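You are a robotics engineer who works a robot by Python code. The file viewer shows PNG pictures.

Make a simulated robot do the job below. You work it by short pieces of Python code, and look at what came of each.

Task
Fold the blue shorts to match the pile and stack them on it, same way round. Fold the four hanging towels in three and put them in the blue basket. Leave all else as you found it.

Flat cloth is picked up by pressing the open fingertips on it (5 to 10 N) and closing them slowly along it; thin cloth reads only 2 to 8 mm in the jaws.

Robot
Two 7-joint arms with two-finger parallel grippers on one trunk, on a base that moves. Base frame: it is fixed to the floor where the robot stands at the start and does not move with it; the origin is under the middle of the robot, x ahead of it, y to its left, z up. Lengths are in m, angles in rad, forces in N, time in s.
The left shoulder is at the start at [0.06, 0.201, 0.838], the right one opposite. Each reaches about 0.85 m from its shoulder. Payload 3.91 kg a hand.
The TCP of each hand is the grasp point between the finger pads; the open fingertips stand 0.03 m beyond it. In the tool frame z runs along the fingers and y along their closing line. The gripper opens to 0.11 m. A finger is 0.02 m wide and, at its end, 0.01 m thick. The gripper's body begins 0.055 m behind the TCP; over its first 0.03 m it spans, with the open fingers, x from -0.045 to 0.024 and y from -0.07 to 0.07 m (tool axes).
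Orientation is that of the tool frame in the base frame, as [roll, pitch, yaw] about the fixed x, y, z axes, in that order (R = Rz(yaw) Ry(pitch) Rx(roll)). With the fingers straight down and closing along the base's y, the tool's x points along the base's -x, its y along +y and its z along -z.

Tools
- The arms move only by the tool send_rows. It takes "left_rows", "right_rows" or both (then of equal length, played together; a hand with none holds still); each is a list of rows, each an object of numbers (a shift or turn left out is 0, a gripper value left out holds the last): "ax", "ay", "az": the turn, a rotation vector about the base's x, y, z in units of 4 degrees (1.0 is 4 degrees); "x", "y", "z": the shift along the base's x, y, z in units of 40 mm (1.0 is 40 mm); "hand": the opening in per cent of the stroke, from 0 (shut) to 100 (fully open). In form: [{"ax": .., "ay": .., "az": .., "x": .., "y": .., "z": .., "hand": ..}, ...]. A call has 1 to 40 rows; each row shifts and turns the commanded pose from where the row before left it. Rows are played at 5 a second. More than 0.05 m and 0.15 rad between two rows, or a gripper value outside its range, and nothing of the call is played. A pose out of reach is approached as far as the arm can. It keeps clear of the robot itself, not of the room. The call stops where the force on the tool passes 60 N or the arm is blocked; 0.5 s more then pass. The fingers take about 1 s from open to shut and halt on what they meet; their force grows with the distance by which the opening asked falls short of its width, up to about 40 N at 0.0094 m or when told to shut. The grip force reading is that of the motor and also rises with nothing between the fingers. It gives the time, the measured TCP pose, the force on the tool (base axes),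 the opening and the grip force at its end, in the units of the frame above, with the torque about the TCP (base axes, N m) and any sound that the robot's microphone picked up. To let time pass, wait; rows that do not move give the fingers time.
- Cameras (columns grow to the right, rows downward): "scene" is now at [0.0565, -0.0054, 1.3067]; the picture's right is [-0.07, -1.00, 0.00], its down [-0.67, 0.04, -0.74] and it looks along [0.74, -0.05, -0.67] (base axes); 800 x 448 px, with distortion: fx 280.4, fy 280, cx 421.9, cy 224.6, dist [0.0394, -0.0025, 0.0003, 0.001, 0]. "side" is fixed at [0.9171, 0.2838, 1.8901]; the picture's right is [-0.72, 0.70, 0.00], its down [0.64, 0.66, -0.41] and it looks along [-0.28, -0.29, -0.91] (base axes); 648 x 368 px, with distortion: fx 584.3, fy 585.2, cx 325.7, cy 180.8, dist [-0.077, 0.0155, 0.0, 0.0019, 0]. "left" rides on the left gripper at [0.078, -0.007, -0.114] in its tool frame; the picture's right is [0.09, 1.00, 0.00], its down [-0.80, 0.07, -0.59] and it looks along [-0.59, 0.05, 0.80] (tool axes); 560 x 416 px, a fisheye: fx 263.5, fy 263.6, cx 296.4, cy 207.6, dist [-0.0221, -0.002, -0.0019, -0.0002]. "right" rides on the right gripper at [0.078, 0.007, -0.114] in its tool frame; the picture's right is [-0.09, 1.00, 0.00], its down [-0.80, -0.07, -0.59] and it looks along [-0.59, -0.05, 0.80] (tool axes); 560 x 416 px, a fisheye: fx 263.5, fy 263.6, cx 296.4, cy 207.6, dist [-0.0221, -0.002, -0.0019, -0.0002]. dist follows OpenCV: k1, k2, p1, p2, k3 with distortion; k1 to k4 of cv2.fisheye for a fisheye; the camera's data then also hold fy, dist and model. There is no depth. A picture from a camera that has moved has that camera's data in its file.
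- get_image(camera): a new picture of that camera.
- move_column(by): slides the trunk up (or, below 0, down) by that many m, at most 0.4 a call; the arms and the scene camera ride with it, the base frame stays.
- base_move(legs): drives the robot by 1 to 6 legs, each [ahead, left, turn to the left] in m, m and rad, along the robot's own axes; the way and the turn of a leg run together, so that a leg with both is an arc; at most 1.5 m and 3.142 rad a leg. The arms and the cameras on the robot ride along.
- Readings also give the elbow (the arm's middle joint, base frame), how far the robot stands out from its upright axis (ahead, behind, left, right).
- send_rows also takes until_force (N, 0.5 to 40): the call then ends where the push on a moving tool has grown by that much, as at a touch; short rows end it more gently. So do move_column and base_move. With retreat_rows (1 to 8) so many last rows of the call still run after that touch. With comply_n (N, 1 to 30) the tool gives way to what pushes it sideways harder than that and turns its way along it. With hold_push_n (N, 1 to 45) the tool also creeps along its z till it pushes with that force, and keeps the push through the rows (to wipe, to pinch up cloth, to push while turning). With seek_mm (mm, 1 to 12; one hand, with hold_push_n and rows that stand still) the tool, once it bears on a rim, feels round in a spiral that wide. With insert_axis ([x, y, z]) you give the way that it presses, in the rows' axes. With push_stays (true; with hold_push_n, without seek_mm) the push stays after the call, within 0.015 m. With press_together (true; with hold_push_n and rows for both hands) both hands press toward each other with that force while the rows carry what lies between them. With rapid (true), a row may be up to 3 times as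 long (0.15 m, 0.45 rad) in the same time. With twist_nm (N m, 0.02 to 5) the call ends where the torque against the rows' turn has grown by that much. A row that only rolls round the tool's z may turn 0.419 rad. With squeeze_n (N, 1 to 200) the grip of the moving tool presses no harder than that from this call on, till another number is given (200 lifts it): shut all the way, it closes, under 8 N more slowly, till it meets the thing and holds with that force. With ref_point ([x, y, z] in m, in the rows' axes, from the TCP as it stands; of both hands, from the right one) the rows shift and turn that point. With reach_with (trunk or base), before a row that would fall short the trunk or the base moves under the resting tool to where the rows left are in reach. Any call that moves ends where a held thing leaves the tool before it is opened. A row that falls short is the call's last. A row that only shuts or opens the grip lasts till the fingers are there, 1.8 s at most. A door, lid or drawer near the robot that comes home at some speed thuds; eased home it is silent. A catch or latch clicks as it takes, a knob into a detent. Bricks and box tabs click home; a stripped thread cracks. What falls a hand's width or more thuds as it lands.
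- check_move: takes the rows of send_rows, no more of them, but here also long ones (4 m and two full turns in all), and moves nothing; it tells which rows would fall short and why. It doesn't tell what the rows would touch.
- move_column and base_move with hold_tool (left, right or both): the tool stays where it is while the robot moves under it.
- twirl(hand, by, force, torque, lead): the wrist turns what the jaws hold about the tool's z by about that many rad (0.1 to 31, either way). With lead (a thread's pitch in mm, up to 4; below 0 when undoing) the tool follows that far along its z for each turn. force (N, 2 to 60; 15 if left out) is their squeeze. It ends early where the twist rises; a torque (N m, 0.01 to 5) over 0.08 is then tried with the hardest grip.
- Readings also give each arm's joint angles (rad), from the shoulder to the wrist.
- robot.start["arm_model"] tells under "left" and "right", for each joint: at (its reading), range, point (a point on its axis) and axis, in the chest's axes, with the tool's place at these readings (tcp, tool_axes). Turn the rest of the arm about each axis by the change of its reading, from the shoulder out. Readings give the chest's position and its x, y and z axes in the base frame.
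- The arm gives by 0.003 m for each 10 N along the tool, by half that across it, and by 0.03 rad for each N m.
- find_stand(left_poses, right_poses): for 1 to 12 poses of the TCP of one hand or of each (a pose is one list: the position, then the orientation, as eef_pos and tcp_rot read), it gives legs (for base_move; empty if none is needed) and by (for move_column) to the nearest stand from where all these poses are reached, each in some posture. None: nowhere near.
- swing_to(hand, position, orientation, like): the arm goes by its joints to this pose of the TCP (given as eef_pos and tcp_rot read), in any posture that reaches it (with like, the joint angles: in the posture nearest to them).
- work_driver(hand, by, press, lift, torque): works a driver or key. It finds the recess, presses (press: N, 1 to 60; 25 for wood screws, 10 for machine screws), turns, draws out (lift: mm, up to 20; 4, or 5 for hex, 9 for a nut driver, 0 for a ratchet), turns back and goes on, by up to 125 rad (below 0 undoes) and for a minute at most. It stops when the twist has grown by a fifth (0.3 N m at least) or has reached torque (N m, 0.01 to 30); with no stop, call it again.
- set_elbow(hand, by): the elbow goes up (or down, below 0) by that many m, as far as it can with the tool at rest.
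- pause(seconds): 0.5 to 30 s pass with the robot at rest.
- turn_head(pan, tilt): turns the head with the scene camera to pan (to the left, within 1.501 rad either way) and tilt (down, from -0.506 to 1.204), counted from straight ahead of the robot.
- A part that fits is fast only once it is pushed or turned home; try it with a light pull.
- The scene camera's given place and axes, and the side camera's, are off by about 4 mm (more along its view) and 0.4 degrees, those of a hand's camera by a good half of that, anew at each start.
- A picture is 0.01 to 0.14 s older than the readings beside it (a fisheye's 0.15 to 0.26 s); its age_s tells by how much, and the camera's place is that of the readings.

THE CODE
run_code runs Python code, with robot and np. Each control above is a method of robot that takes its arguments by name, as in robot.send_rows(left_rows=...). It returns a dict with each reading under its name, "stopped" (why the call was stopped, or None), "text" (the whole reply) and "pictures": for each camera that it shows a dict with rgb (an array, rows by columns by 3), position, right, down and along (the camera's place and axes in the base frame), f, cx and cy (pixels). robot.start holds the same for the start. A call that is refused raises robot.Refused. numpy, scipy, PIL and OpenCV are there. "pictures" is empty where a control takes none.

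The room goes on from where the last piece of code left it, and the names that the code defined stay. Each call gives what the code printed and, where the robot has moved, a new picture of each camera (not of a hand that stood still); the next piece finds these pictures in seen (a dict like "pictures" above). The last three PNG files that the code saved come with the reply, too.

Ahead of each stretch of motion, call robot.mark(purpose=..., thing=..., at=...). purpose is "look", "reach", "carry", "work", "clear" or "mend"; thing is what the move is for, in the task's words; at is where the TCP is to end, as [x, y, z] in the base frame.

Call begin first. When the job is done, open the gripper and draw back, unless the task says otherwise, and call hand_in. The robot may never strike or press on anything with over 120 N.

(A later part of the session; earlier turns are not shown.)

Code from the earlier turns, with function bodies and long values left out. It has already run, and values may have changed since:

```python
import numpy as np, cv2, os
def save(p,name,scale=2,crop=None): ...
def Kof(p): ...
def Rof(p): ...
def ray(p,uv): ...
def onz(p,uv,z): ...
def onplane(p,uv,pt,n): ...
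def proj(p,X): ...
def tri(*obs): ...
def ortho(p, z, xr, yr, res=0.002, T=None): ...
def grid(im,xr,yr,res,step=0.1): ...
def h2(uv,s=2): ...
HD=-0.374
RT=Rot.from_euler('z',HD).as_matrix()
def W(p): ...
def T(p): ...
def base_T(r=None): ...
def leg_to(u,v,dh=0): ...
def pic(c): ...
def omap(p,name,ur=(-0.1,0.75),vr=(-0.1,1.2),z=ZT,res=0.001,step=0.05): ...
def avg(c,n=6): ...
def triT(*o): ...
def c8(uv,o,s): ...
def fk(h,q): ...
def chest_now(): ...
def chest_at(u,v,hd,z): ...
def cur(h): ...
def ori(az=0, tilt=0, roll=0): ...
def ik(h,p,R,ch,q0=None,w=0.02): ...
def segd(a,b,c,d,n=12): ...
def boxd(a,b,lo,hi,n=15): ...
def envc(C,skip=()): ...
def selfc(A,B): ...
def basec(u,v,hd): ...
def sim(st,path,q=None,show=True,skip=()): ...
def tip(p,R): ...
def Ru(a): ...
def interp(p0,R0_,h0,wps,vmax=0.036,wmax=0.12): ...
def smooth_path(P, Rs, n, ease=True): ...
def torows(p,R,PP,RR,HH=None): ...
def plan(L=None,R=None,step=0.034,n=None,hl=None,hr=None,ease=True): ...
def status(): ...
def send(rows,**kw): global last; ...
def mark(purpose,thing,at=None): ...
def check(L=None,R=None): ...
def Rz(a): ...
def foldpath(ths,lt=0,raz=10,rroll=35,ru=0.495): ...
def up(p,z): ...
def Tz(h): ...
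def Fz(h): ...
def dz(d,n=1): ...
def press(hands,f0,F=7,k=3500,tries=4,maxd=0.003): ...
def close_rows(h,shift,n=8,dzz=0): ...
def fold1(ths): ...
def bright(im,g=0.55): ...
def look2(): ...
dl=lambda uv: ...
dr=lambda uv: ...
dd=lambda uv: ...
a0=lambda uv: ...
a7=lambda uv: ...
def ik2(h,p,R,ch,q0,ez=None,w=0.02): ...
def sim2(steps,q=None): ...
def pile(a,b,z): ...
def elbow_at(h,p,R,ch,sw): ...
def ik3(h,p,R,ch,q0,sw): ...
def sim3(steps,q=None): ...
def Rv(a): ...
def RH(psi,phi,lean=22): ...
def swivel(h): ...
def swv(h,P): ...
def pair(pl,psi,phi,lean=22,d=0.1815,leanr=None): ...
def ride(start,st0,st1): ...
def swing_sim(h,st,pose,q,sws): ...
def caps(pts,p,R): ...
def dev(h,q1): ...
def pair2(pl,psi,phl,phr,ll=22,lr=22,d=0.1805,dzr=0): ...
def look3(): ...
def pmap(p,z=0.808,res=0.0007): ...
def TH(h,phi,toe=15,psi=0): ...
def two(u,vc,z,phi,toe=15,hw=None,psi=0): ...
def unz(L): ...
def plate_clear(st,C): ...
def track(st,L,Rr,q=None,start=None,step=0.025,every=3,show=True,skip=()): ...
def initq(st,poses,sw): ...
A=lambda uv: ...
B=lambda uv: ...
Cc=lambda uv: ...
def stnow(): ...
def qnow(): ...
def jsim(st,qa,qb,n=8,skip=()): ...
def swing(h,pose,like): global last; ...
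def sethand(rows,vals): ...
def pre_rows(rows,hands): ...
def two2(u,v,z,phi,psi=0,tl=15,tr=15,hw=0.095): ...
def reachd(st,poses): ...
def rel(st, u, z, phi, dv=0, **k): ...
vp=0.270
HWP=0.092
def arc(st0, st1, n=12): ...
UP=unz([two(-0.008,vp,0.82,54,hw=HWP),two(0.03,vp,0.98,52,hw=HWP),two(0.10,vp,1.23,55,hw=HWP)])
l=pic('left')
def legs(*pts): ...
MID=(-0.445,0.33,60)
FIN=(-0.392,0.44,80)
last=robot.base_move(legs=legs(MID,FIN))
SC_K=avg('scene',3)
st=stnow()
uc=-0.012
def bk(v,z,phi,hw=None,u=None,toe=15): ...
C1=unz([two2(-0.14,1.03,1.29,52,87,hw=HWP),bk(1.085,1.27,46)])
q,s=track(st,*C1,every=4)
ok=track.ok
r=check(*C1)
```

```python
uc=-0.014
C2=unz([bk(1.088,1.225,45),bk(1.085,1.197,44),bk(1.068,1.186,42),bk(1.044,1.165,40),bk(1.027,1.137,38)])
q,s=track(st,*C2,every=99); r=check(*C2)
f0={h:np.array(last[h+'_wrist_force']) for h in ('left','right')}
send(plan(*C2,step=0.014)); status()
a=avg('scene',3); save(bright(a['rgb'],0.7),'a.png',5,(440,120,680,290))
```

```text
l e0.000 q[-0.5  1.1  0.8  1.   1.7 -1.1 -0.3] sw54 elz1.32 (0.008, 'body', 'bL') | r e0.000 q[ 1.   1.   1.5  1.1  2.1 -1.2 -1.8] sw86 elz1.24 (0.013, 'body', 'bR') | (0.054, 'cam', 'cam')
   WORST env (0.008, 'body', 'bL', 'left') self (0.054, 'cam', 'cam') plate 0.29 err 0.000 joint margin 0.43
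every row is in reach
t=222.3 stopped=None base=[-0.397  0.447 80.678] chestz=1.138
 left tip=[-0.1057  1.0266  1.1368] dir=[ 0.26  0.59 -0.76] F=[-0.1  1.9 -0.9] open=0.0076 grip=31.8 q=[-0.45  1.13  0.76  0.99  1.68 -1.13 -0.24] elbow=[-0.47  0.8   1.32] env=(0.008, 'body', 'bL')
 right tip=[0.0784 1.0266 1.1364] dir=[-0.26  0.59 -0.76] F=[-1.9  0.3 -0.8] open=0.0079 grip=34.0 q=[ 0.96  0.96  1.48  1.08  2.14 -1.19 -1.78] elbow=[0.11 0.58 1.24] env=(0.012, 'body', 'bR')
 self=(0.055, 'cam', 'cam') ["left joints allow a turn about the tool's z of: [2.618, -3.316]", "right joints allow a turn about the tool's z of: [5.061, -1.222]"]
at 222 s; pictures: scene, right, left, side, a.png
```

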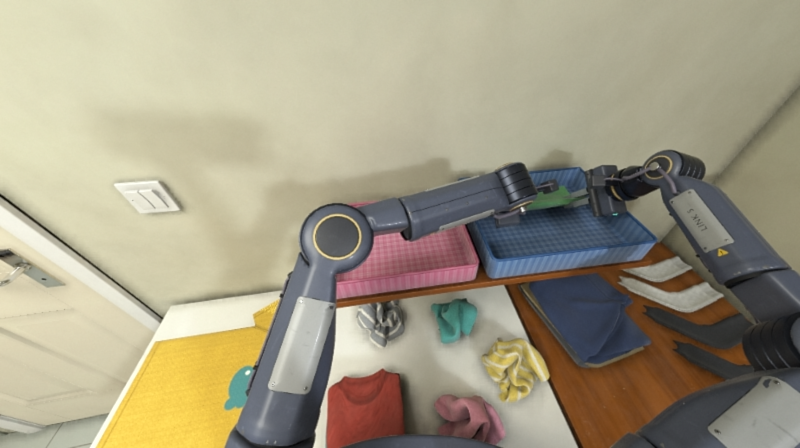

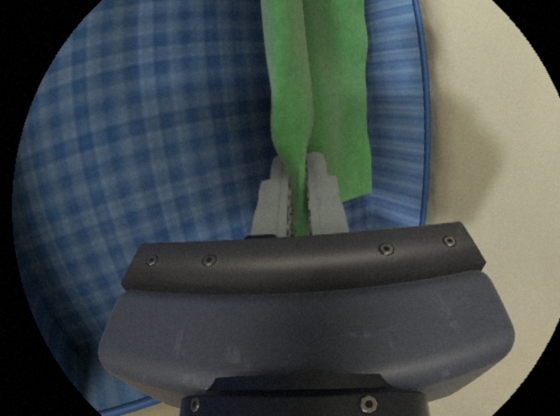

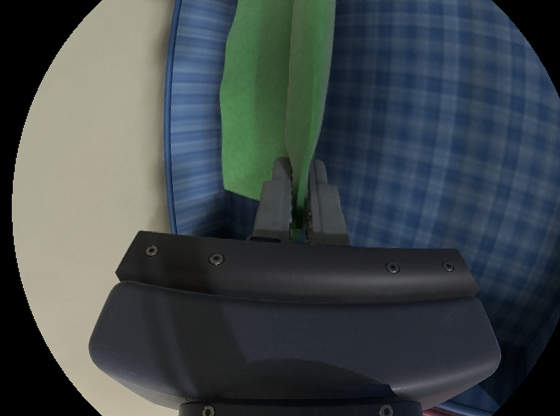

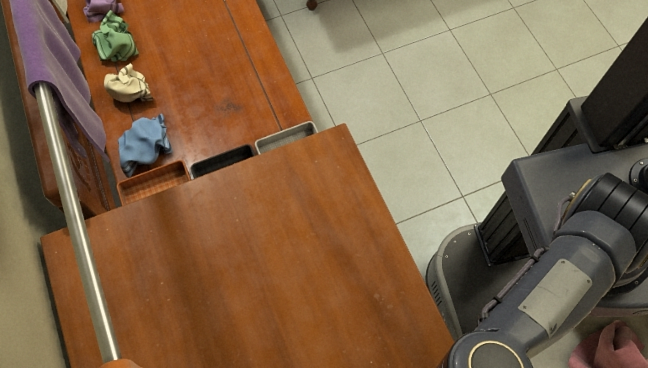

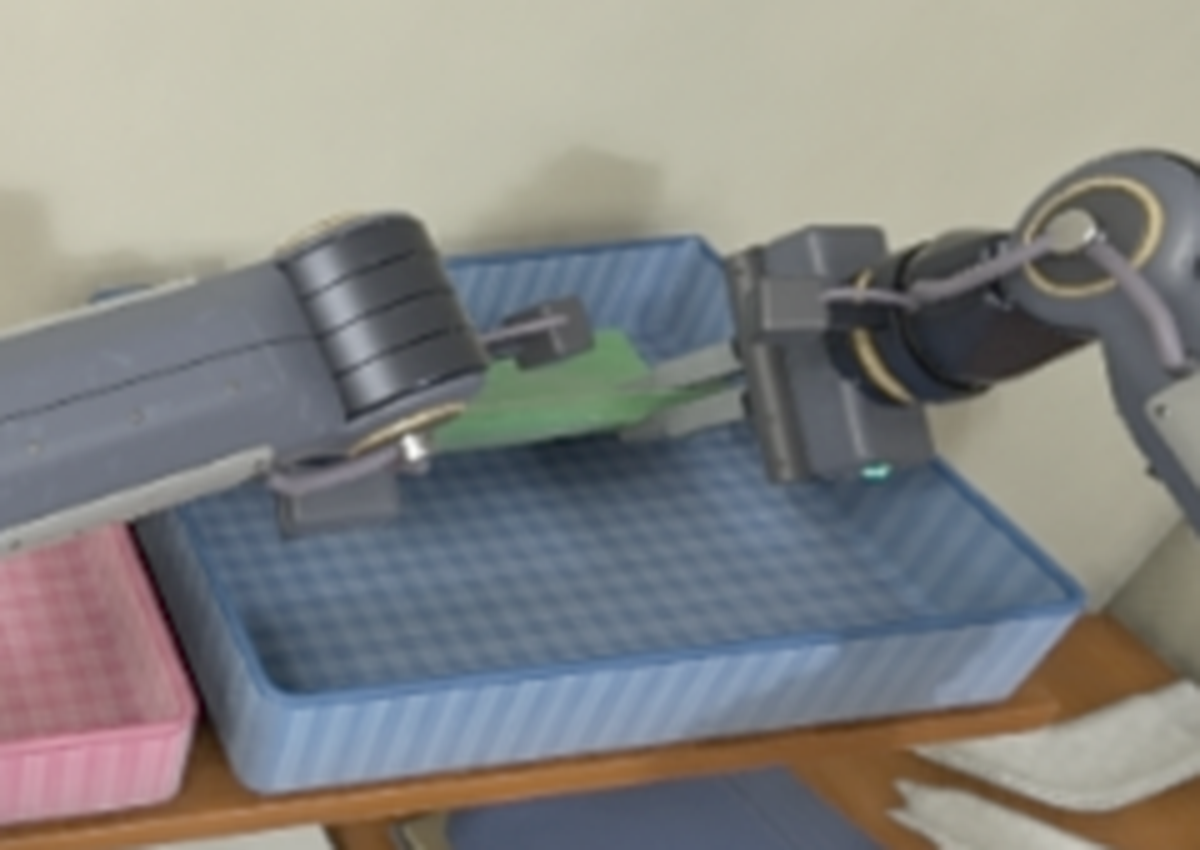

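```python
OUT=unz([bk(0.992,1.18,38),bk(0.955,1.225,42),two2(-0.10,0.92,1.26,55,86,hw=0.093)])
q,s=track(st,*OUT,every=4); r=check(*OUT)
if 'every row' in r['text']:
    mark('clear','green towel',OUT[0][-1][0])
    rows=pre_rows(sethand(plan(*OUT,step=0.022),[(0,20),(0.45,20),(0.95,55),(1,55)]),[20,20])
    send(rows); status()
    a=avg('scene',3); save(bright(a['rgb'],0.7),'a.png',5,(440,120,680,290))
    r=avg('right',3); l=avg('left',3)
    omap(r,'b.png',(-0.28,0.24),(0.78,1.18),z=1.128,res=0.0005)
    omap(a,'c.png',(-0.28,0.24),(0.78,1.18),z=1.128,res=0.0005)
```

```text
l e0.000 q[-0.5  1.1  0.8  1.   1.7 -1.2 -0.2] sw53 elz1.34 (0.03, 'body', 'bL') | r e0.000 q[ 1.   0.9  1.5  1.1  2.2 -1.2 -1.8] sw86 elz1.26 (0.034, 'body', 'bR') | (0.054, 'cam', 'cam')
l e0.000 q[-0.6  1.   0.8  1.1  1.7 -1.3 -0.1] sw49 elz1.37 (0.07, 'body', 'bN') | r e0.000 q[ 1.3  0.8  1.7  1.3  2.3 -1.2 -1.7] sw87 elz1.28 (0.07, 'body', 'bN') | (0.053, 'cam', 'cam')
l e0.000 q[-0.4  0.6  0.8  1.6  1.6 -1.1 -0. ] sw41 elz1.42 (0.076, 'sh', 'whitecloths') | r e0.000 q[ 1.5  0.7  2.   1.7  2.2 -0.9 -1.4] sw81 elz1.31 (0.079, 'body', 'bN') | (0.056, 'cam', 'cam')
   WORST env (0.017, 'body', 'bL', 'left') self (0.053, 'cam', 'cam') plate 0.3 err 0.000 joint margin 0.59
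every row is in reach
t=226.3 stopped=None base=[-0.397  0.447 80.678] chestz=1.138
 left tip=[-0.1924  0.9269  1.26  ] dir=[ 0.31  0.77 -0.56] F=[-0.5  2.4 -2.3] open=0.0605 grip=0.1 q=[-0.4   0.64  0.8   1.57  1.6  -1.15 -0.  ] elbow=[-0.58  0.72  1.42] env=(0.076, 'sh', 'whitecloths')
 right tip=[-0.007   0.9135  1.2603] dir=[-0.2   0.81 -0.56] F=[-1.1  0.  -1.8] open=0.0608 grip=0.0 q=[ 1.57  0.66  1.96  1.72  2.27 -0.83 -1.47] elbow=[0.09 0.42 1.32] env=(0.079, 'body', 'bN')
 self=(0.054, 'cam', 'cam') ["left joints allow a turn about the tool's z of: [2.967, -2.967]", "right joints allow a turn about the tool's z of: [4.887, -1.745]"]
at 226 s; pictures: scene, right, left, side, a.png, b.png, c.png
```

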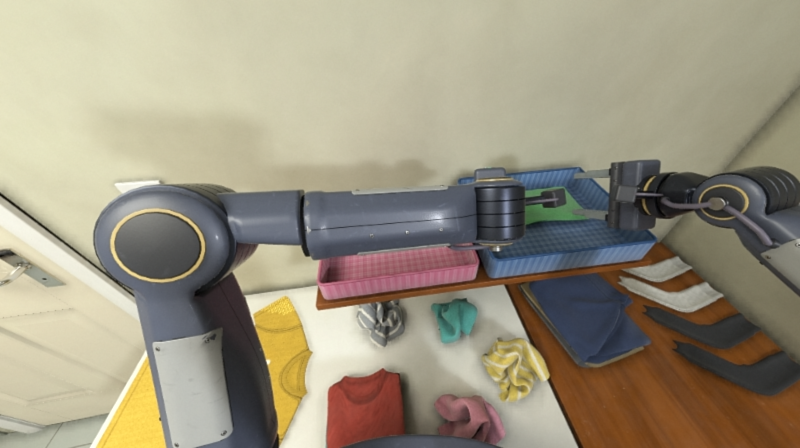

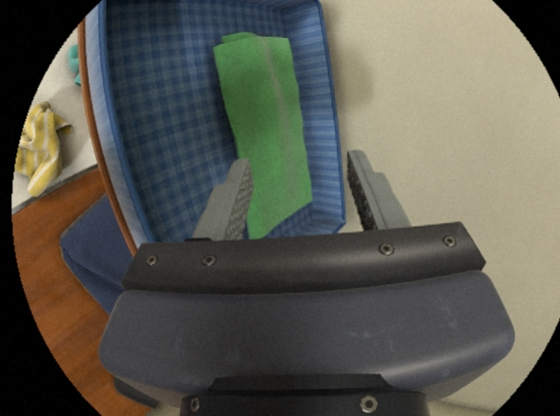

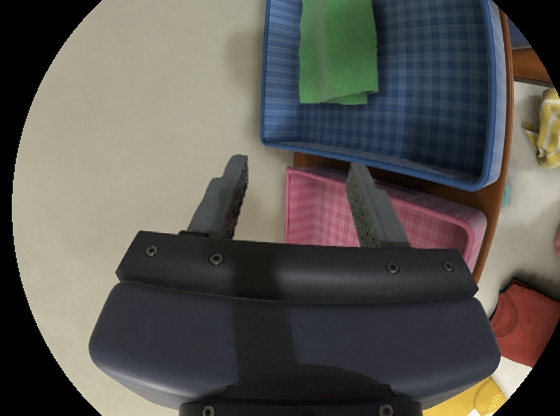

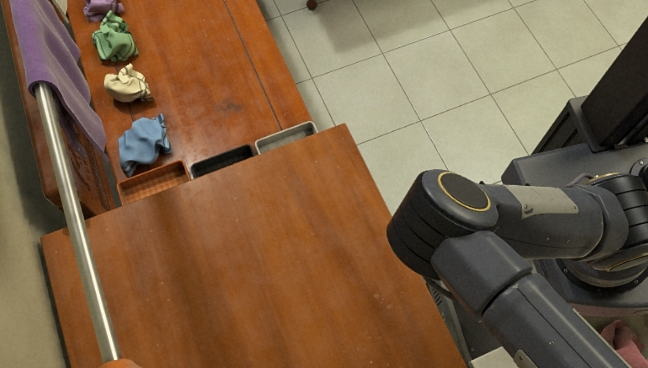

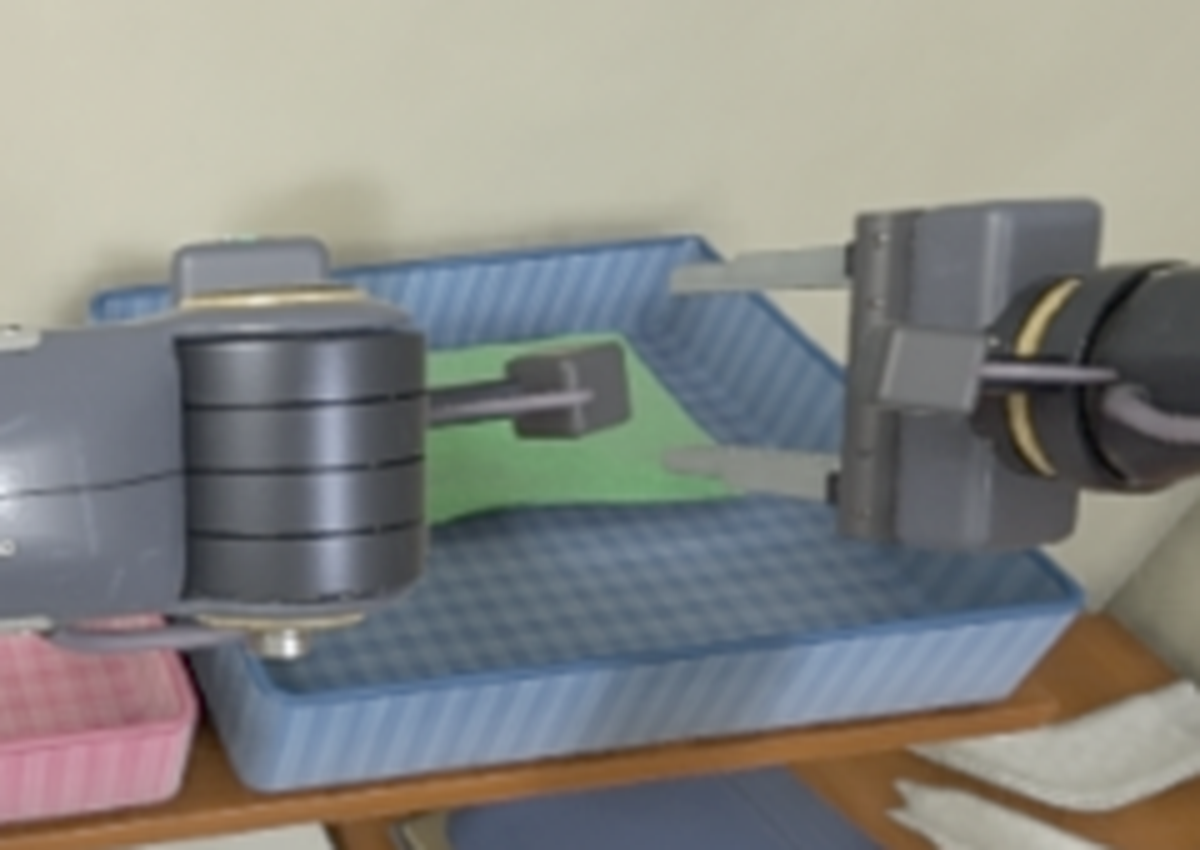

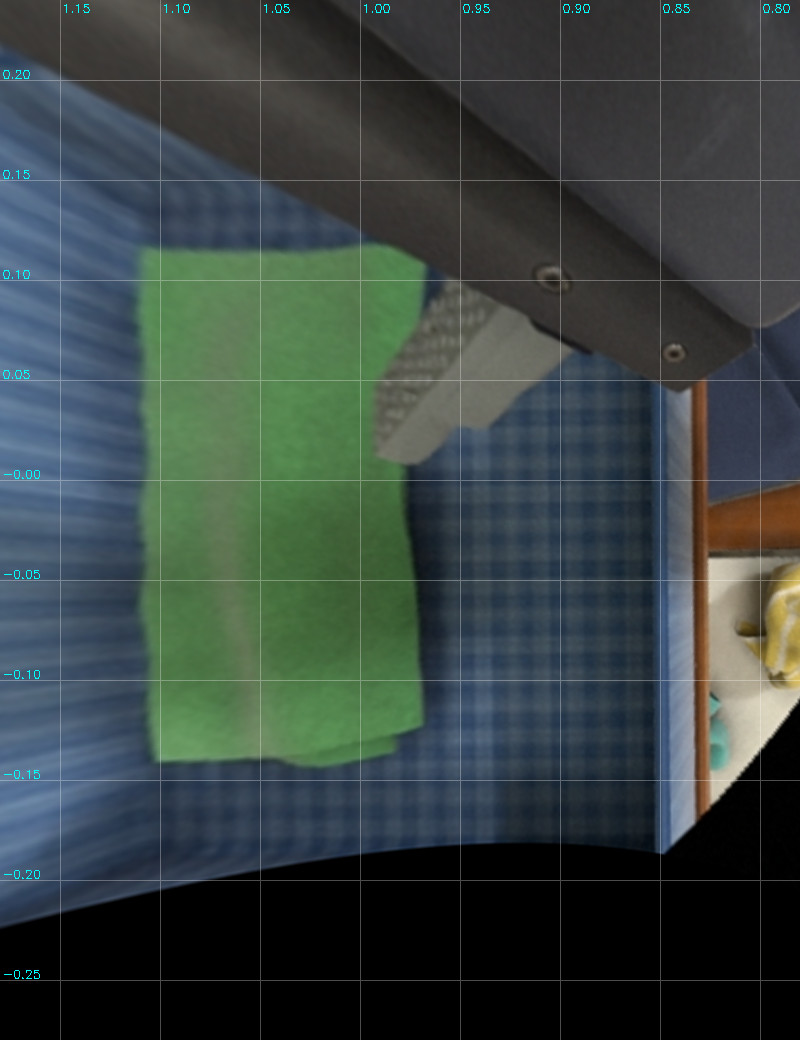

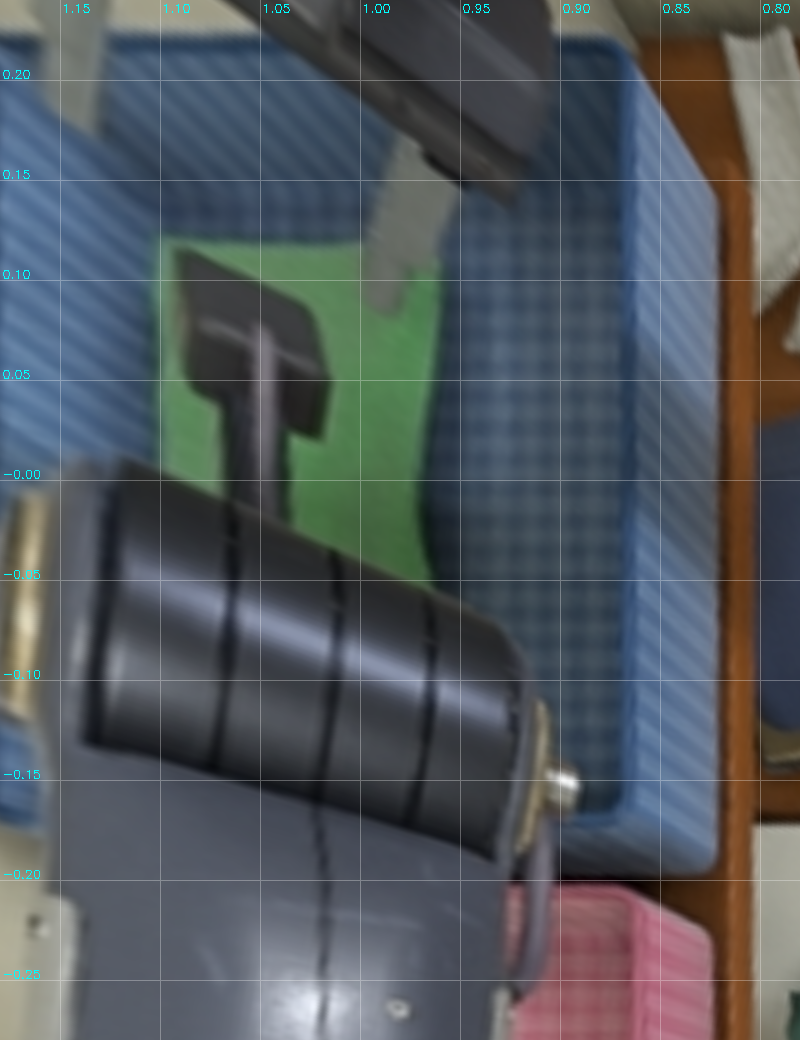

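```python
vo=0.557
K=[two(0.437,vo,1.138,140,hw=0.09)]
res=[]
for hd in range(0,41,4):
    for u in np.arange(-0.34,-0.2,0.01):
        for v in np.arange(0.2,0.34,0.01):
            if min(basec(u,v,hd))<0.027: continue
            R_=reachd((u,v,hd,1.138),K)[0]; res.append((round(R_.max(),3),round(u,2),round(v,2),hd,np.round(R_,3),basec(u,v,hd)))
res.sort(key=lambda x:x[0])
for x in res[:6]: print(x)
```

```text
(np.float64(0.613), np.float64(-0.28), np.float64(0.27), 8, array([0.613, 0.611]), [0.029, 0.03, 0.105])
(np.float64(0.619), np.float64(-0.28), np.float64(0.28), 4, array([0.598, 0.619]), [0.033, 0.031, 0.103])
(np.float64(0.62), np.float64(-0.27), np.float64(0.29), 0, array([0.574, 0.62 ]), [0.03, 0.035, 0.099])
(np.float64(0.622), np.float64(-0.29), np.float64(0.27), 8, array([0.622, 0.619]), [0.037, 0.031, 0.108])
(np.float64(0.626), np.float64(-0.29), np.float64(0.26), 8, array([0.626, 0.624]), [0.03, 0.041, 0.099])
(np.float64(0.627), np.float64(-0.29), np.float64(0.28), 4, array([0.607, 0.627]), [0.04, 0.032, 0.107])
at 226 s; pictures: none, as the robot has not moved
```

```python
st=stnow(); q0=qnow(); s0={h:cur(h) for h in ('left','right')}
M1=(-0.44,0.33,58); M2=(-0.36,0.275,12); SO=(-0.285,0.27,6)
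def ridesim(st,q,s,pts,n=4):
    prev=st[:3]; worst=(9,); wb=np.array([9,9,9.])
    for p in pts:
        for x in arc(prev,p,n*3):
            stt=tuple(x)+(st[3],); ss=ride(s,st,stt); ch=chest_at(*stt); wb=np.minimum(wb,basec(*x))
            for h in ss: worst=min(worst,envc(caps(fk(h,q[h])[2]@ch[1].T+ch[0],*ss[h]))+(h,))
        prev=p
    print('   ride worst',worst,'base',wb,'tips',[np.round(ss[h][0]+0.03*ss[h][1][:,2],3) for h in ss])
    return stt,ss
ridesim(st,q0,s0,[M1,SO])
stO,s=ridesim(st,q0,s0,[M1,M2,SO])
A1=unz([two(0.30,0.33,1.15,85,hw=0.09),two(0.36,0.52,1.06,130,hw=0.09),two(0.398,vo,1.088,140,hw=0.09)])
q,s=track(stO,*A1,q0,s,every=4)
q,s=track(stO,*unz([two(0.437,vo,1.138,140,hw=0.09)]),q,s,every=9,skip=('towels',))
print('pull')
q2,s2=track(stO,*unz([two(0.365,vo-0.005,1.16,112,hw=0.093),two(0.27,vo-0.03,1.19,75,hw=0.096)]),q,s,every=3,skip=('towels',))
stF=(-0.445,0.27,0,1.138)
stt,s3=ridesim(stO,q2,s2,[stF[:3]])
q3,s3=track(stF,*unz([two(0.04,0.33,1.19,42),two(-0.015,0.273,1.15,16),two(-0.005,0.273,1.117,12),two(0.15,0.273,1.04,15),two(0.307,0.273,0.885,24)]),q2,s3,every=4)
```

```text
ride worst (0.076, 'sh', 'whitecloths', 'left') base [0.031 0.013 0.101] tips [array([0.232, 0.2  , 1.26 ]), array([0.268, 0.018, 1.26 ])]
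   ride worst (0.076, 'sh', 'whitecloths', 'left') base [0.031 0.03  0.101] tips [array([0.232, 0.2  , 1.26 ]), array([0.268, 0.018, 1.26 ])]
l e0.000 q[-0.1  0.5  0.7  1.9  1.2 -0.9  0.3] sw37 elz1.42 (0.128, 'sh', 'whitecloths') | r e0.000 q[ 1.6  0.2  1.7  2.   2.1 -0.1 -1.1] sw40 elz1.42 (0.141, 'fing', 'towels') | (0.05, 'cam', 'cam')
l e0.000 q[ 0.2  0.5  0.8  2.1  0.5 -0.8  0.6] sw41 elz1.40 (0.128, 'sh', 'whitecloths') | r e0.000 q[-0.9  0.4 -0.9  2.2  2.8  0.6 -1.4] sw4 elz1.47 (0.129, 'fing', 'towels') | (0.048, 'cam', 'cam')
l e0.000 q[ 0.6  0.8  0.8  2.1 -0.2 -0.8  0.8] sw50 elz1.33 (0.114, 'fing', 'towels') | r e0.018 q[-1.3  2.  -1.9  2.2  2.8  1.   0.4] sw-103 elz1.09 (0.115, 'fing', 'towels') | (-0.021, 'sh', 'up')
l e0.000 q[ 0.8  1.1  0.7  1.9 -0.9 -1.   1. ] sw57 elz1.22 (0.023, 'up', 'bN') | r e0.076 q[-1.4  2.  -1.7  1.9  2.8  0.5  0.3] sw-98 elz1.10 (0.097, 'fing', 'towels') | (-0.066, 'sh', 'up')
l e0.000 q[ 0.8  1.3  0.6  1.4 -1.4 -1.3  1.3] sw57 elz1.14 (0.011, 'up', 'bN') | r e0.000 q[-1.1  2.  -1.2  1.4  1.2 -1.2  1.9] sw-72 elz1.09 (0.084, 'fing', 'towels') | (0.02, 'sh', 'up')
l e0.000 q[ 0.7  1.5  0.7  0.8 -1.5 -1.5  1.6] sw58 elz1.08 (0.029, 'fing', 'towels') | r e0.000 q[-0.8  2.  -1.3  0.7  1.2 -1.4  1.4] sw-65 elz1.07 (0.029, 'fing', 'towels') | (0.05, 'cam', 'cam')
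   WORST env (0.006, 'up', 'bN', 'left') self (-0.068, 'sh', 'up') plate 0.028 err 0.117 joint margin 0.02
l e0.000 q[ 0.6  1.5  0.7  0.7 -1.5 -1.4  1.7] sw59 elz1.10 (0.075, 'up', 'shelf') | r e0.000 q[-0.7  2.  -1.3  0.6  1.1 -1.2  1.4] sw-64 elz1.09 (0.237, 'fing', 'wallB') | (0.05, 'cam', 'cam')
   WORST env (0.06, 'up', 'shelf', 'left') self (0.05, 'cam', 'cam') plate 0.067 err 0.000 joint margin 0.04
pull
l e0.000 q[ 0.8  1.2  0.7  1.2 -1.4 -1.2  1.6] sw55 elz1.17 (0.022, 'up', 'bN') | r e0.000 q[-1.   1.8 -1.2  1.1  1.1 -1.1  1.6] sw-64 elz1.14 (0.253, 'fore', 'whitecloths') | (0.052, 'cam', 'cam')
l e0.000 q[ 0.8  1.   0.7  1.5 -1.2 -1.   1.5] sw50 elz1.24 (0.029, 'fore', 'bN') | r e0.000 q[-1.2  1.7 -1.2  1.4  0.9 -0.9  1.8] sw-60 elz1.20 (0.272, 'fore', 'whitecloths') | (0.037, 'sh', 'up')
l e0.000 q[ 0.9  0.7  0.7  1.7 -1.1 -0.8  1.6] sw43 elz1.31 (0.053, 'fore', 'bN') | r e0.000 q[-1.3  1.5 -1.1  1.6  0.8 -0.7  1.8] sw-53 elz1.27 (0.302, 'fore', 'whitecloths') | (0.054, 'sh', 'up')
l e0.000 q[ 1.   0.5  0.7  1.8 -1.2 -0.6  1.8] sw37 elz1.37 (0.076, 'fore', 'bN') | r e0.000 q[-1.4  1.3 -1.1  1.7  0.6 -0.5  1.8] sw-45 elz1.34 (0.317, 'cam', 'bN') | (0.06, 'cam', 'cam')
l e0.000 q[ 1.   0.3  0.7  1.9 -1.5 -0.4  2.4] sw32 elz1.41 (0.104, 'fore', 'bN') | r e0.000 q[-1.5  1.1 -1.1  1.8  0.6 -0.2  1.8] sw-40 elz1.39 (0.333, 'cam', 'bN') | (0.062, 'cam', 'cam')
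   WORST env (0.017, 'up', 'bN', 'left') self (0.036, 'sh', 'up') plate 0.089 err 0.000 joint margin 0.14
   ride worst (0.104, 'fore', 'bN', 'left') base [0.031 0.036 0.101] tips [array([0.144, 0.563, 1.19 ]), array([0.124, 0.372, 1.19 ])]
l e0.003 q[ 0.3  0.1  0.1  2.  -1.8 -0.3  3. ] sw23 elz1.45 (0.132, 'sh', 'whitecloths') | r e0.000 q[-1.5  0.7 -1.2  1.9  0.4 -0.   1.7] sw-22 elz1.45 (0.328, 'fing', 'towels') | (0.062, 'cam', 'cam')
l e0.000 q[-1.9 -0.4 -1.4  2.  -1.   0.7  2.3] sw51 elz1.40 (0.132, 'sh', 'whitecloths') | r e0.000 q[-1.6  0.5 -1.3  1.9  0.3  0.4  1.6] sw-8 elz1.47 (0.371, 'fing', 'towels') | (0.063, 'cam', 'cam')
l e0.000 q[-2.2 -0.4 -1.6  1.9 -0.8  1.   2.4] sw52 elz1.40 (0.132, 'sh', 'whitecloths') | r e0.000 q[-1.6  0.4 -1.4  1.9  0.3  0.8  1.6] sw-1 elz1.48 (0.389, 'sh', 'whitecloths') | (0.063, 'cam', 'cam')
l e0.024 q[-2.2 -0.7 -1.6  2.  -0.9  1.1  2.5] sw68 elz1.33 (0.132, 'sh', 'whitecloths') | r e0.000 q[-1.2  0.5 -1.2  1.8  0.4  0.9  1.4] sw-7 elz1.47 (0.368, 'body', 'towels') | (0.063, 'cam', 'cam')
l e0.047 q[-2.2 -1.  -1.6  1.9 -1.3  1.1  2.5] sw86 elz1.22 (0.034, 'up', 'bL') | r e0.000 q[-0.9  0.7 -1.   1.6  0.6  0.9  1.2] sw-13 elz1.44 (0.285, 'body', 'towels') | (0.063, 'cam', 'cam')
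l e0.070 q[-2.2 -1.3 -1.6  1.7 -1.6  1.1  2.3] sw100 elz1.13 (0.021, 'up', 'pink') | r e0.000 q[-0.6  0.9 -0.8  1.3  0.7  0.9  1.2] sw-17 elz1.38 (0.203, 'body', 'towels') | (0.063, 'cam', 'cam')
l e0.091 q[-2.2 -1.4 -1.7  1.6 -1.7  0.9  2.2] sw100 elz1.09 (0.031, 'up', 'shelf') | r e0.000 q[-0.5  1.1 -0.8  1.1  0.8  0.8  1.2] sw-19 elz1.32 (0.143, 'body', 'towels') | (0.063, 'cam', 'cam')
l e0.129 q[-2.2 -1.4 -1.9  1.5 -1.8  0.6  2.2] sw92 elz1.09 (0.031, 'up', 'shelf') | r e0.000 q[-0.3  1.4 -0.7  0.8  0.8  0.8  1.2] sw-21 elz1.22 (0.129, 'body', 'towels') | (0.063, 'cam', 'cam')
   WORST env (0.015, 'up', 'pink', 'left') self (0.062, 'cam', 'cam') plate 0.217 err 0.129 joint margin 0.02
at 226 s; pictures: none, as the robot has not moved
```

```python
stO,sA=ridesim(st,q0,s0,[M1,M2,SO])
for nm,A1 in (('a',[two(0.27,0.14,1.10,55,hw=0.09),two(0.33,0.22,1.0,90,hw=0.09),two(0.385,0.38,1.04,130,hw=0.09),two(0.398,vo,1.088,140,hw=0.09)]),
              ('b',[two(0.25,0.20,1.08,50,hw=0.09),two(0.31,0.30,0.98,85,hw=0.09),two(0.385,0.42,1.03,128,hw=0.09),two(0.398,vo,1.088,140,hw=0.09)])):
    print(nm); q,s=track(stO,*unz(A1),q0,sA,every=4)
    q,s=track(stO,*unz([two(0.437,vo,1.138,140,hw=0.09)]),q,s,show=False,skip=('towels',))
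    print('pull')
    q2,s2=track(stO,*unz([two(0.385,vo-0.025,1.155,118,hw=0.093),two(0.33,vo-0.08,1.18,92,hw=0.096)]),q,s,every=3,skip=('towels',))
    stt,s3=ridesim(stO,q2,s2,[stF[:3]])
    q3,s3=track(stF,*unz([two(0.10,0.33,1.18,55),two(0.015,0.28,1.17,30),two(-0.015,0.273,1.14,14),two(-0.005,0.273,1.117,12),two(0.15,0.273,1.04,15),two(0.307,0.273,0.885,24)]),q2,s3,every=4)
```

```text
.029, 'fing', 'towels') | (0.05, 'cam', 'cam')
   WORST env (0.029, 'fing', 'towels', 'left') self (0.049, 'cam', 'cam') plate 0.102 err 0.000 joint margin 0.02
   WORST env (0.086, 'fore', 'shelf', 'left') self (0.05, 'cam', 'cam') plate 0.145 err 0.000 joint margin 0.04
pull
l e0.000 q[ 0.5  1.1  0.2  1.2 -1.  -1.4  1.6] sw31 elz1.22 (0.074, 'fore', 'shelf') | r e0.000 q[ 0.1  2.   1.4  1.1 -1.2 -1.   0.3] sw113 elz1.01 (0.268, 'fing', 'wallB') | (0.053, 'cam', 'cam')
l e0.000 q[ 0.5  0.9  0.2  1.5 -1.  -1.3  1.6] sw28 elz1.29 (0.081, 'fore', 'bN') | r e0.000 q[ 0.2  1.9  1.5  1.4 -0.9 -1.  -0.1] sw118 elz1.00 (0.294, 'fore', 'whitecloths') | (0.057, 'cam', 'cam')
l e0.000 q[ 0.5  0.7  0.2  1.7 -0.9 -1.1  1.6] sw26 elz1.34 (0.103, 'fore', 'bN') | r e0.000 q[ 0.3  1.9  1.5  1.7 -0.5 -1.1 -0.3] sw120 elz1.01 (0.323, 'fing', 'wallB') | (0.059, 'cam', 'cam')
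l e0.000 q[ 0.4  0.5  0.2  1.9 -0.9 -0.8  1.7] sw25 elz1.39 (0.128, 'sh', 'whitecloths') | r e0.000 q[ 0.3  1.8  1.7  1.8 -0.2 -1.3 -0.5] sw122 elz1.02 (0.348, 'fing', 'wallB') | (0.062, 'cam', 'cam')
   WORST env (0.074, 'fore', 'shelf', 'left') self (0.051, 'cam', 'cam') plate 0.16 err 0.000 joint margin 0.11
   ride worst (0.088, 'fing', 'towels', 'left') base [0.031 0.036 0.101] tips [array([0.198, 0.507, 1.18 ]), array([0.178, 0.316, 1.18 ])]
l e0.000 q[ 0.3  0.3  0.2  2.  -0.7 -0.5  1.8] sw25 elz1.43 (0.132, 'sh', 'whitecloths') | r e0.000 q[ 0.3  1.8  1.8  1.9  0.2 -1.5 -0.6] sw125 elz1.04 (0.261, 'fing', 'towels') | (0.062, 'cam', 'cam')
l e0.000 q[ 0.   0.2  0.1  2.  -0.5 -0.   1.7] sw23 elz1.45 (0.132, 'sh', 'whitecloths') | r e0.000 q[ 0.3  1.7  2.   2.   0.6 -1.8 -0.7] sw132 elz1.06 (0.301, 'fing', 'towels') | (0.063, 'cam', 'cam')
l e0.000 q[-0.3  0.1 -0.   2.  -0.5  0.4  2. ] sw24 elz1.46 (0.132, 'sh', 'whitecloths') | r e0.000 q[ 0.4  1.5  2.1  2.   1.1 -2.  -0.5] sw131 elz1.11 (0.357, 'fing', 'towels') | (0.063, 'cam', 'cam')
l e0.000 q[-0.3  0.1  0.   1.9 -0.3  0.8  2. ] sw24 elz1.46 (0.132, 'sh', 'whitecloths') | r e0.000 q[ 0.5  1.3  2.1  1.9  1.5 -2.  -0.3] sw122 elz1.16 (0.389, 'sh', 'whitecloths') | (0.063, 'cam', 'cam')
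l e0.000 q[-0.3  0.3  0.   1.8 -0.2  0.9  1.9] sw23 elz1.45 (0.132, 'sh', 'whitecloths') | r e0.000 q[ 0.6  1.4  2.   1.8  1.6 -2.  -0.4] sw121 elz1.13 (0.365, 'body', 'towels') | (0.063, 'cam', 'cam')
l e0.000 q[-0.2  0.5  0.   1.6 -0.2  0.8  1.8] sw21 elz1.43 (0.132, 'sh', 'whitecloths') | r e0.000 q[ 0.5  1.5  1.9  1.6  1.4 -1.8 -0.6] sw120 elz1.11 (0.282, 'body', 'towels') | (0.063, 'cam', 'cam')
l e0.000 q[-0.1  0.8  0.   1.3 -0.2  0.8  1.7] sw21 elz1.38 (0.132, 'sh', 'whitecloths') | r e0.000 q[ 0.5  1.5  1.8  1.3  1.3 -1.7 -0.8] sw119 elz1.10 (0.202, 'body', 'towels') | (0.063, 'cam', 'cam')
l e0.000 q[-0.1  1.   0.   1.1 -0.2  0.7  1.7] sw22 elz1.31 (0.132, 'sh', 'whitecloths') | r e0.000 q[ 0.4  1.6  1.7  1.1  1.2 -1.5 -1. ] sw119 elz1.08 (0.143, 'body', 'towels') | (0.063, 'cam', 'cam')
l e0.000 q[-0.   1.3  0.1  0.8 -0.2  0.7  1.6] sw23 elz1.22 (0.129, 'body', 'towels') | r e0.000 q[ 0.3  1.7  1.7  0.8  1.1 -1.2 -1.2] sw119 elz1.06 (0.129, 'body', 'towels') | (0.063, 'cam', 'cam')
   WORST env (0.126, 'body', 'towels', 'left') self (0.062, 'cam', 'cam') plate 0.181 err 0.000 joint margin 0.02
b
l e0.000 q[-0.2  0.6  0.8  1.8  1.4 -0.9  0.1] sw40 elz1.41 (0.128, 'sh', 'whitecloths') | r e0.000 q[ 1.6  0.5  1.7  2.   2.1 -0.5 -1.1] sw58 elz1.36 (0.163, 'fing', 'towels') | (0.051, 'cam', 'cam')
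l e0.000 q[-0.   0.7  0.7  2.   1.2 -0.7  0.2] sw42 elz1.39 (0.128, 'sh', 'whitecloths') | r e0.000 q[ 1.2  0.5  1.3  2.2  1.3 -0.4 -0.2] sw50 elz1.37 (0.166, 'fing', 'towels') | (0.05, 'cam', 'cam')
l e0.000 q[ 0.3  1.   0.7  2.1  0.3 -0.9  0.6] sw53 elz1.29 (0.128, 'sh', 'whitecloths') | r e0.000 q[ 1.   1.1  1.2  2.3  0.3 -1.   0.2] sw76 elz1.19 (0.169, 'fing', 'towels') | (0.05, 'cam', 'cam')
l e0.000 q[ 0.5  1.2  0.6  2.  -0.4 -1.1  0.7] sw59 elz1.19 (0.08, 'up', 'bN') | r e0.000 q[ 0.9  1.5  1.   2.1 -0.4 -1.1  0.2] sw88 elz1.07 (0.166, 'fing', 'towels') | (0.05, 'cam', 'cam')
l e0.000 q[ 0.6  1.3  0.6  1.8 -0.8 -1.2  0.9] sw58 elz1.15 (0.064, 'up', 'bN') | r e0.000 q[ 0.8  1.7  0.9  1.8 -0.8 -1.2  0.3] sw92 elz1.03 (0.133, 'fing', 'towels') | (0.05, 'cam', 'cam')
l e0.000 q[ 0.6  1.4  0.5  1.4 -1.1 -1.3  1.1] sw56 elz1.12 (0.07, 'up', 'bN') | r e0.000 q[ 0.6  1.8  0.9  1.5 -1.1 -1.3  0.5] sw90 elz1.01 (0.097, 'fing', 'towels') | (0.05, 'cam', 'cam')
l e0.000 q[ 0.6  1.5  0.5  1.1 -1.3 -1.4  1.3] sw53 elz1.10 (0.066, 'fing', 'towels') | r e0.000 q[ 0.3  1.9  0.9  1.1 -1.2 -1.3  0.6] sw89 elz1.01 (0.067, 'fing', 'towels') | (0.05, 'cam', 'cam')
l e0.000 q[ 0.6  1.5  0.5  0.8 -1.4 -1.5  1.6] sw50 elz1.10 (0.029, 'fing', 'towels') | r e0.000 q[-0.   1.9  1.   0.7 -1.2 -1.3  0.7] sw87 elz1.03 (0.029, 'fing', 'towels') | (0.05, 'cam', 'cam')
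   WORST env (0.029, 'fing', 'towels', 'left') self (0.05, 'cam', 'cam') plate 0.135 err 0.000 joint margin 0.12
   WORST env (0.067, 'up', 'bN', 'left') self (0.05, 'cam', 'cam') plate 0.159 err 0.000 joint margin 0.14
pull
l e0.000 q[ 0.7  1.2  0.5  1.2 -1.2 -1.3  1.6] sw47 elz1.19 (0.04, 'up', 'bN') | r e0.000 q[ 0.1  1.8  1.1  1.1 -1.  -1.2  0.4] sw92 elz1.06 (0.268, 'fing', 'wallB') | (0.053, 'cam', 'cam')
l e0.000 q[ 0.7  1.   0.5  1.5 -1.1 -1.1  1.5] sw44 elz1.25 (0.052, 'fore', 'bN') | r e0.000 q[ 0.2  1.7  1.2  1.4 -0.7 -1.2  0.1] sw96 elz1.07 (0.294, 'fore', 'whitecloths') | (0.057, 'cam', 'cam')
l e0.000 q[ 0.7  0.8  0.5  1.7 -1.  -0.9  1.5] sw40 elz1.31 (0.083, 'fore', 'bN') | r e0.000 q[ 0.3  1.6  1.3  1.7 -0.4 -1.3 -0.1] sw99 elz1.09 (0.323, 'fing', 'wallB') | (0.059, 'cam', 'cam')
l e0.000 q[ 0.7  0.6  0.5  1.9 -0.9 -0.7  1.6] sw36 elz1.37 (0.126, 'fore', 'bN') | r e0.000 q[ 0.3  1.6  1.4  1.8 -0.  -1.4 -0.2] sw101 elz1.11 (0.348, 'fing', 'wallB') | (0.062, 'cam', 'cam')
   WORST env (0.04, 'up', 'bN', 'left') self (0.051, 'cam', 'cam') plate 0.179 err 0.000 joint margin 0.23
   ride worst (0.088, 'fing', 'towels', 'left') base [0.031 0.036 0.101] tips [array([0.198, 0.507, 1.18 ]), array([0.178, 0.316, 1.18 ])]
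l e0.000 q[ 0.6  0.4  0.5  2.  -0.6 -0.4  1.6] sw32 elz1.41 (0.132, 'sh', 'whitecloths') | r e0.000 q[ 0.4  1.5  1.6  1.9  0.3 -1.4 -0.3] sw104 elz1.12 (0.261, 'fing', 'towels') | (0.062, 'cam', 'cam')
l e0.000 q[ 0.1  0.2  0.2  2.  -0.2 -0.   1.5] sw24 elz1.45 (0.132, 'sh', 'whitecloths') | r e0.000 q[ 0.4  1.4  1.8  2.   0.8 -1.6 -0.4] sw111 elz1.14 (0.301, 'fing', 'towels') | (0.063, 'cam', 'cam')
l e0.000 q[-0.4  0.1 -0.2  2.  -0.4  0.4  1.9] sw23 elz1.46 (0.132, 'sh', 'whitecloths') | r e0.000 q[ 0.5  1.4  2.   2.   1.2 -1.8 -0.4] sw118 elz1.15 (0.357, 'fing', 'towels') | (0.063, 'cam', 'cam')
l e0.000 q[-0.5  0.1 -0.1  1.9 -0.3  0.8  2. ] sw23 elz1.46 (0.132, 'sh', 'whitecloths') | r e0.000 q[ 0.5  1.3  2.1  1.9  1.5 -2.  -0.3] sw122 elz1.16 (0.389, 'sh', 'whitecloths') | (0.063, 'cam', 'cam')
l e0.000 q[-0.4  0.3 -0.1  1.8 -0.1  0.9  1.9] sw20 elz1.46 (0.132, 'sh', 'whitecloths') | r e0.000 q[ 0.6  1.4  2.   1.8  1.6 -2.  -0.4] sw121 elz1.13 (0.365, 'body', 'towels') | (0.063, 'cam', 'cam')
l e0.000 q[-0.3  0.5 -0.1  1.6 -0.1  0.8  1.7] sw17 elz1.43 (0.132, 'sh', 'whitecloths') | r e0.000 q[ 0.5  1.5  1.9  1.6  1.4 -1.8 -0.6] sw120 elz1.11 (0.282, 'body', 'towels') | (0.063, 'cam', 'cam')
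l e0.000 q[-0.2  0.8 -0.1  1.3 -0.1  0.8  1.7] sw16 elz1.38 (0.132, 'sh', 'whitecloths') | r e0.000 q[ 0.5  1.5  1.8  1.3  1.3 -1.7 -0.8] sw119 elz1.10 (0.202, 'body', 'towels') | (0.063, 'cam', 'cam')
l e0.000 q[-0.1  1.  -0.1  1.1 -0.1  0.7  1.6] sw16 elz1.32 (0.132, 'sh', 'whitecloths') | r e0.000 q[ 0.4  1.6  1.7  1.1  1.2 -1.5 -1. ] sw119 elz1.08 (0.143, 'body', 'towels') | (0.063, 'cam', 'cam')
l e0.000 q[-0.1  1.3 -0.1  0.8 -0.   0.7  1.5] sw17 elz1.23 (0.129, 'body', 'towels') | r e0.000 q[ 0.3  1.7  1.7  0.8  1.1 -1.2 -1.2] sw119 elz1.06 (0.129, 'body', 'towels') | (0.063, 'cam', 'cam')
   WORST env (0.126, 'body', 'towels', 'left') self (0.062, 'cam', 'cam') plate 0.209 err 0.000 joint margin 0.02
at 226 s; pictures: none, as the robot has not moved
```

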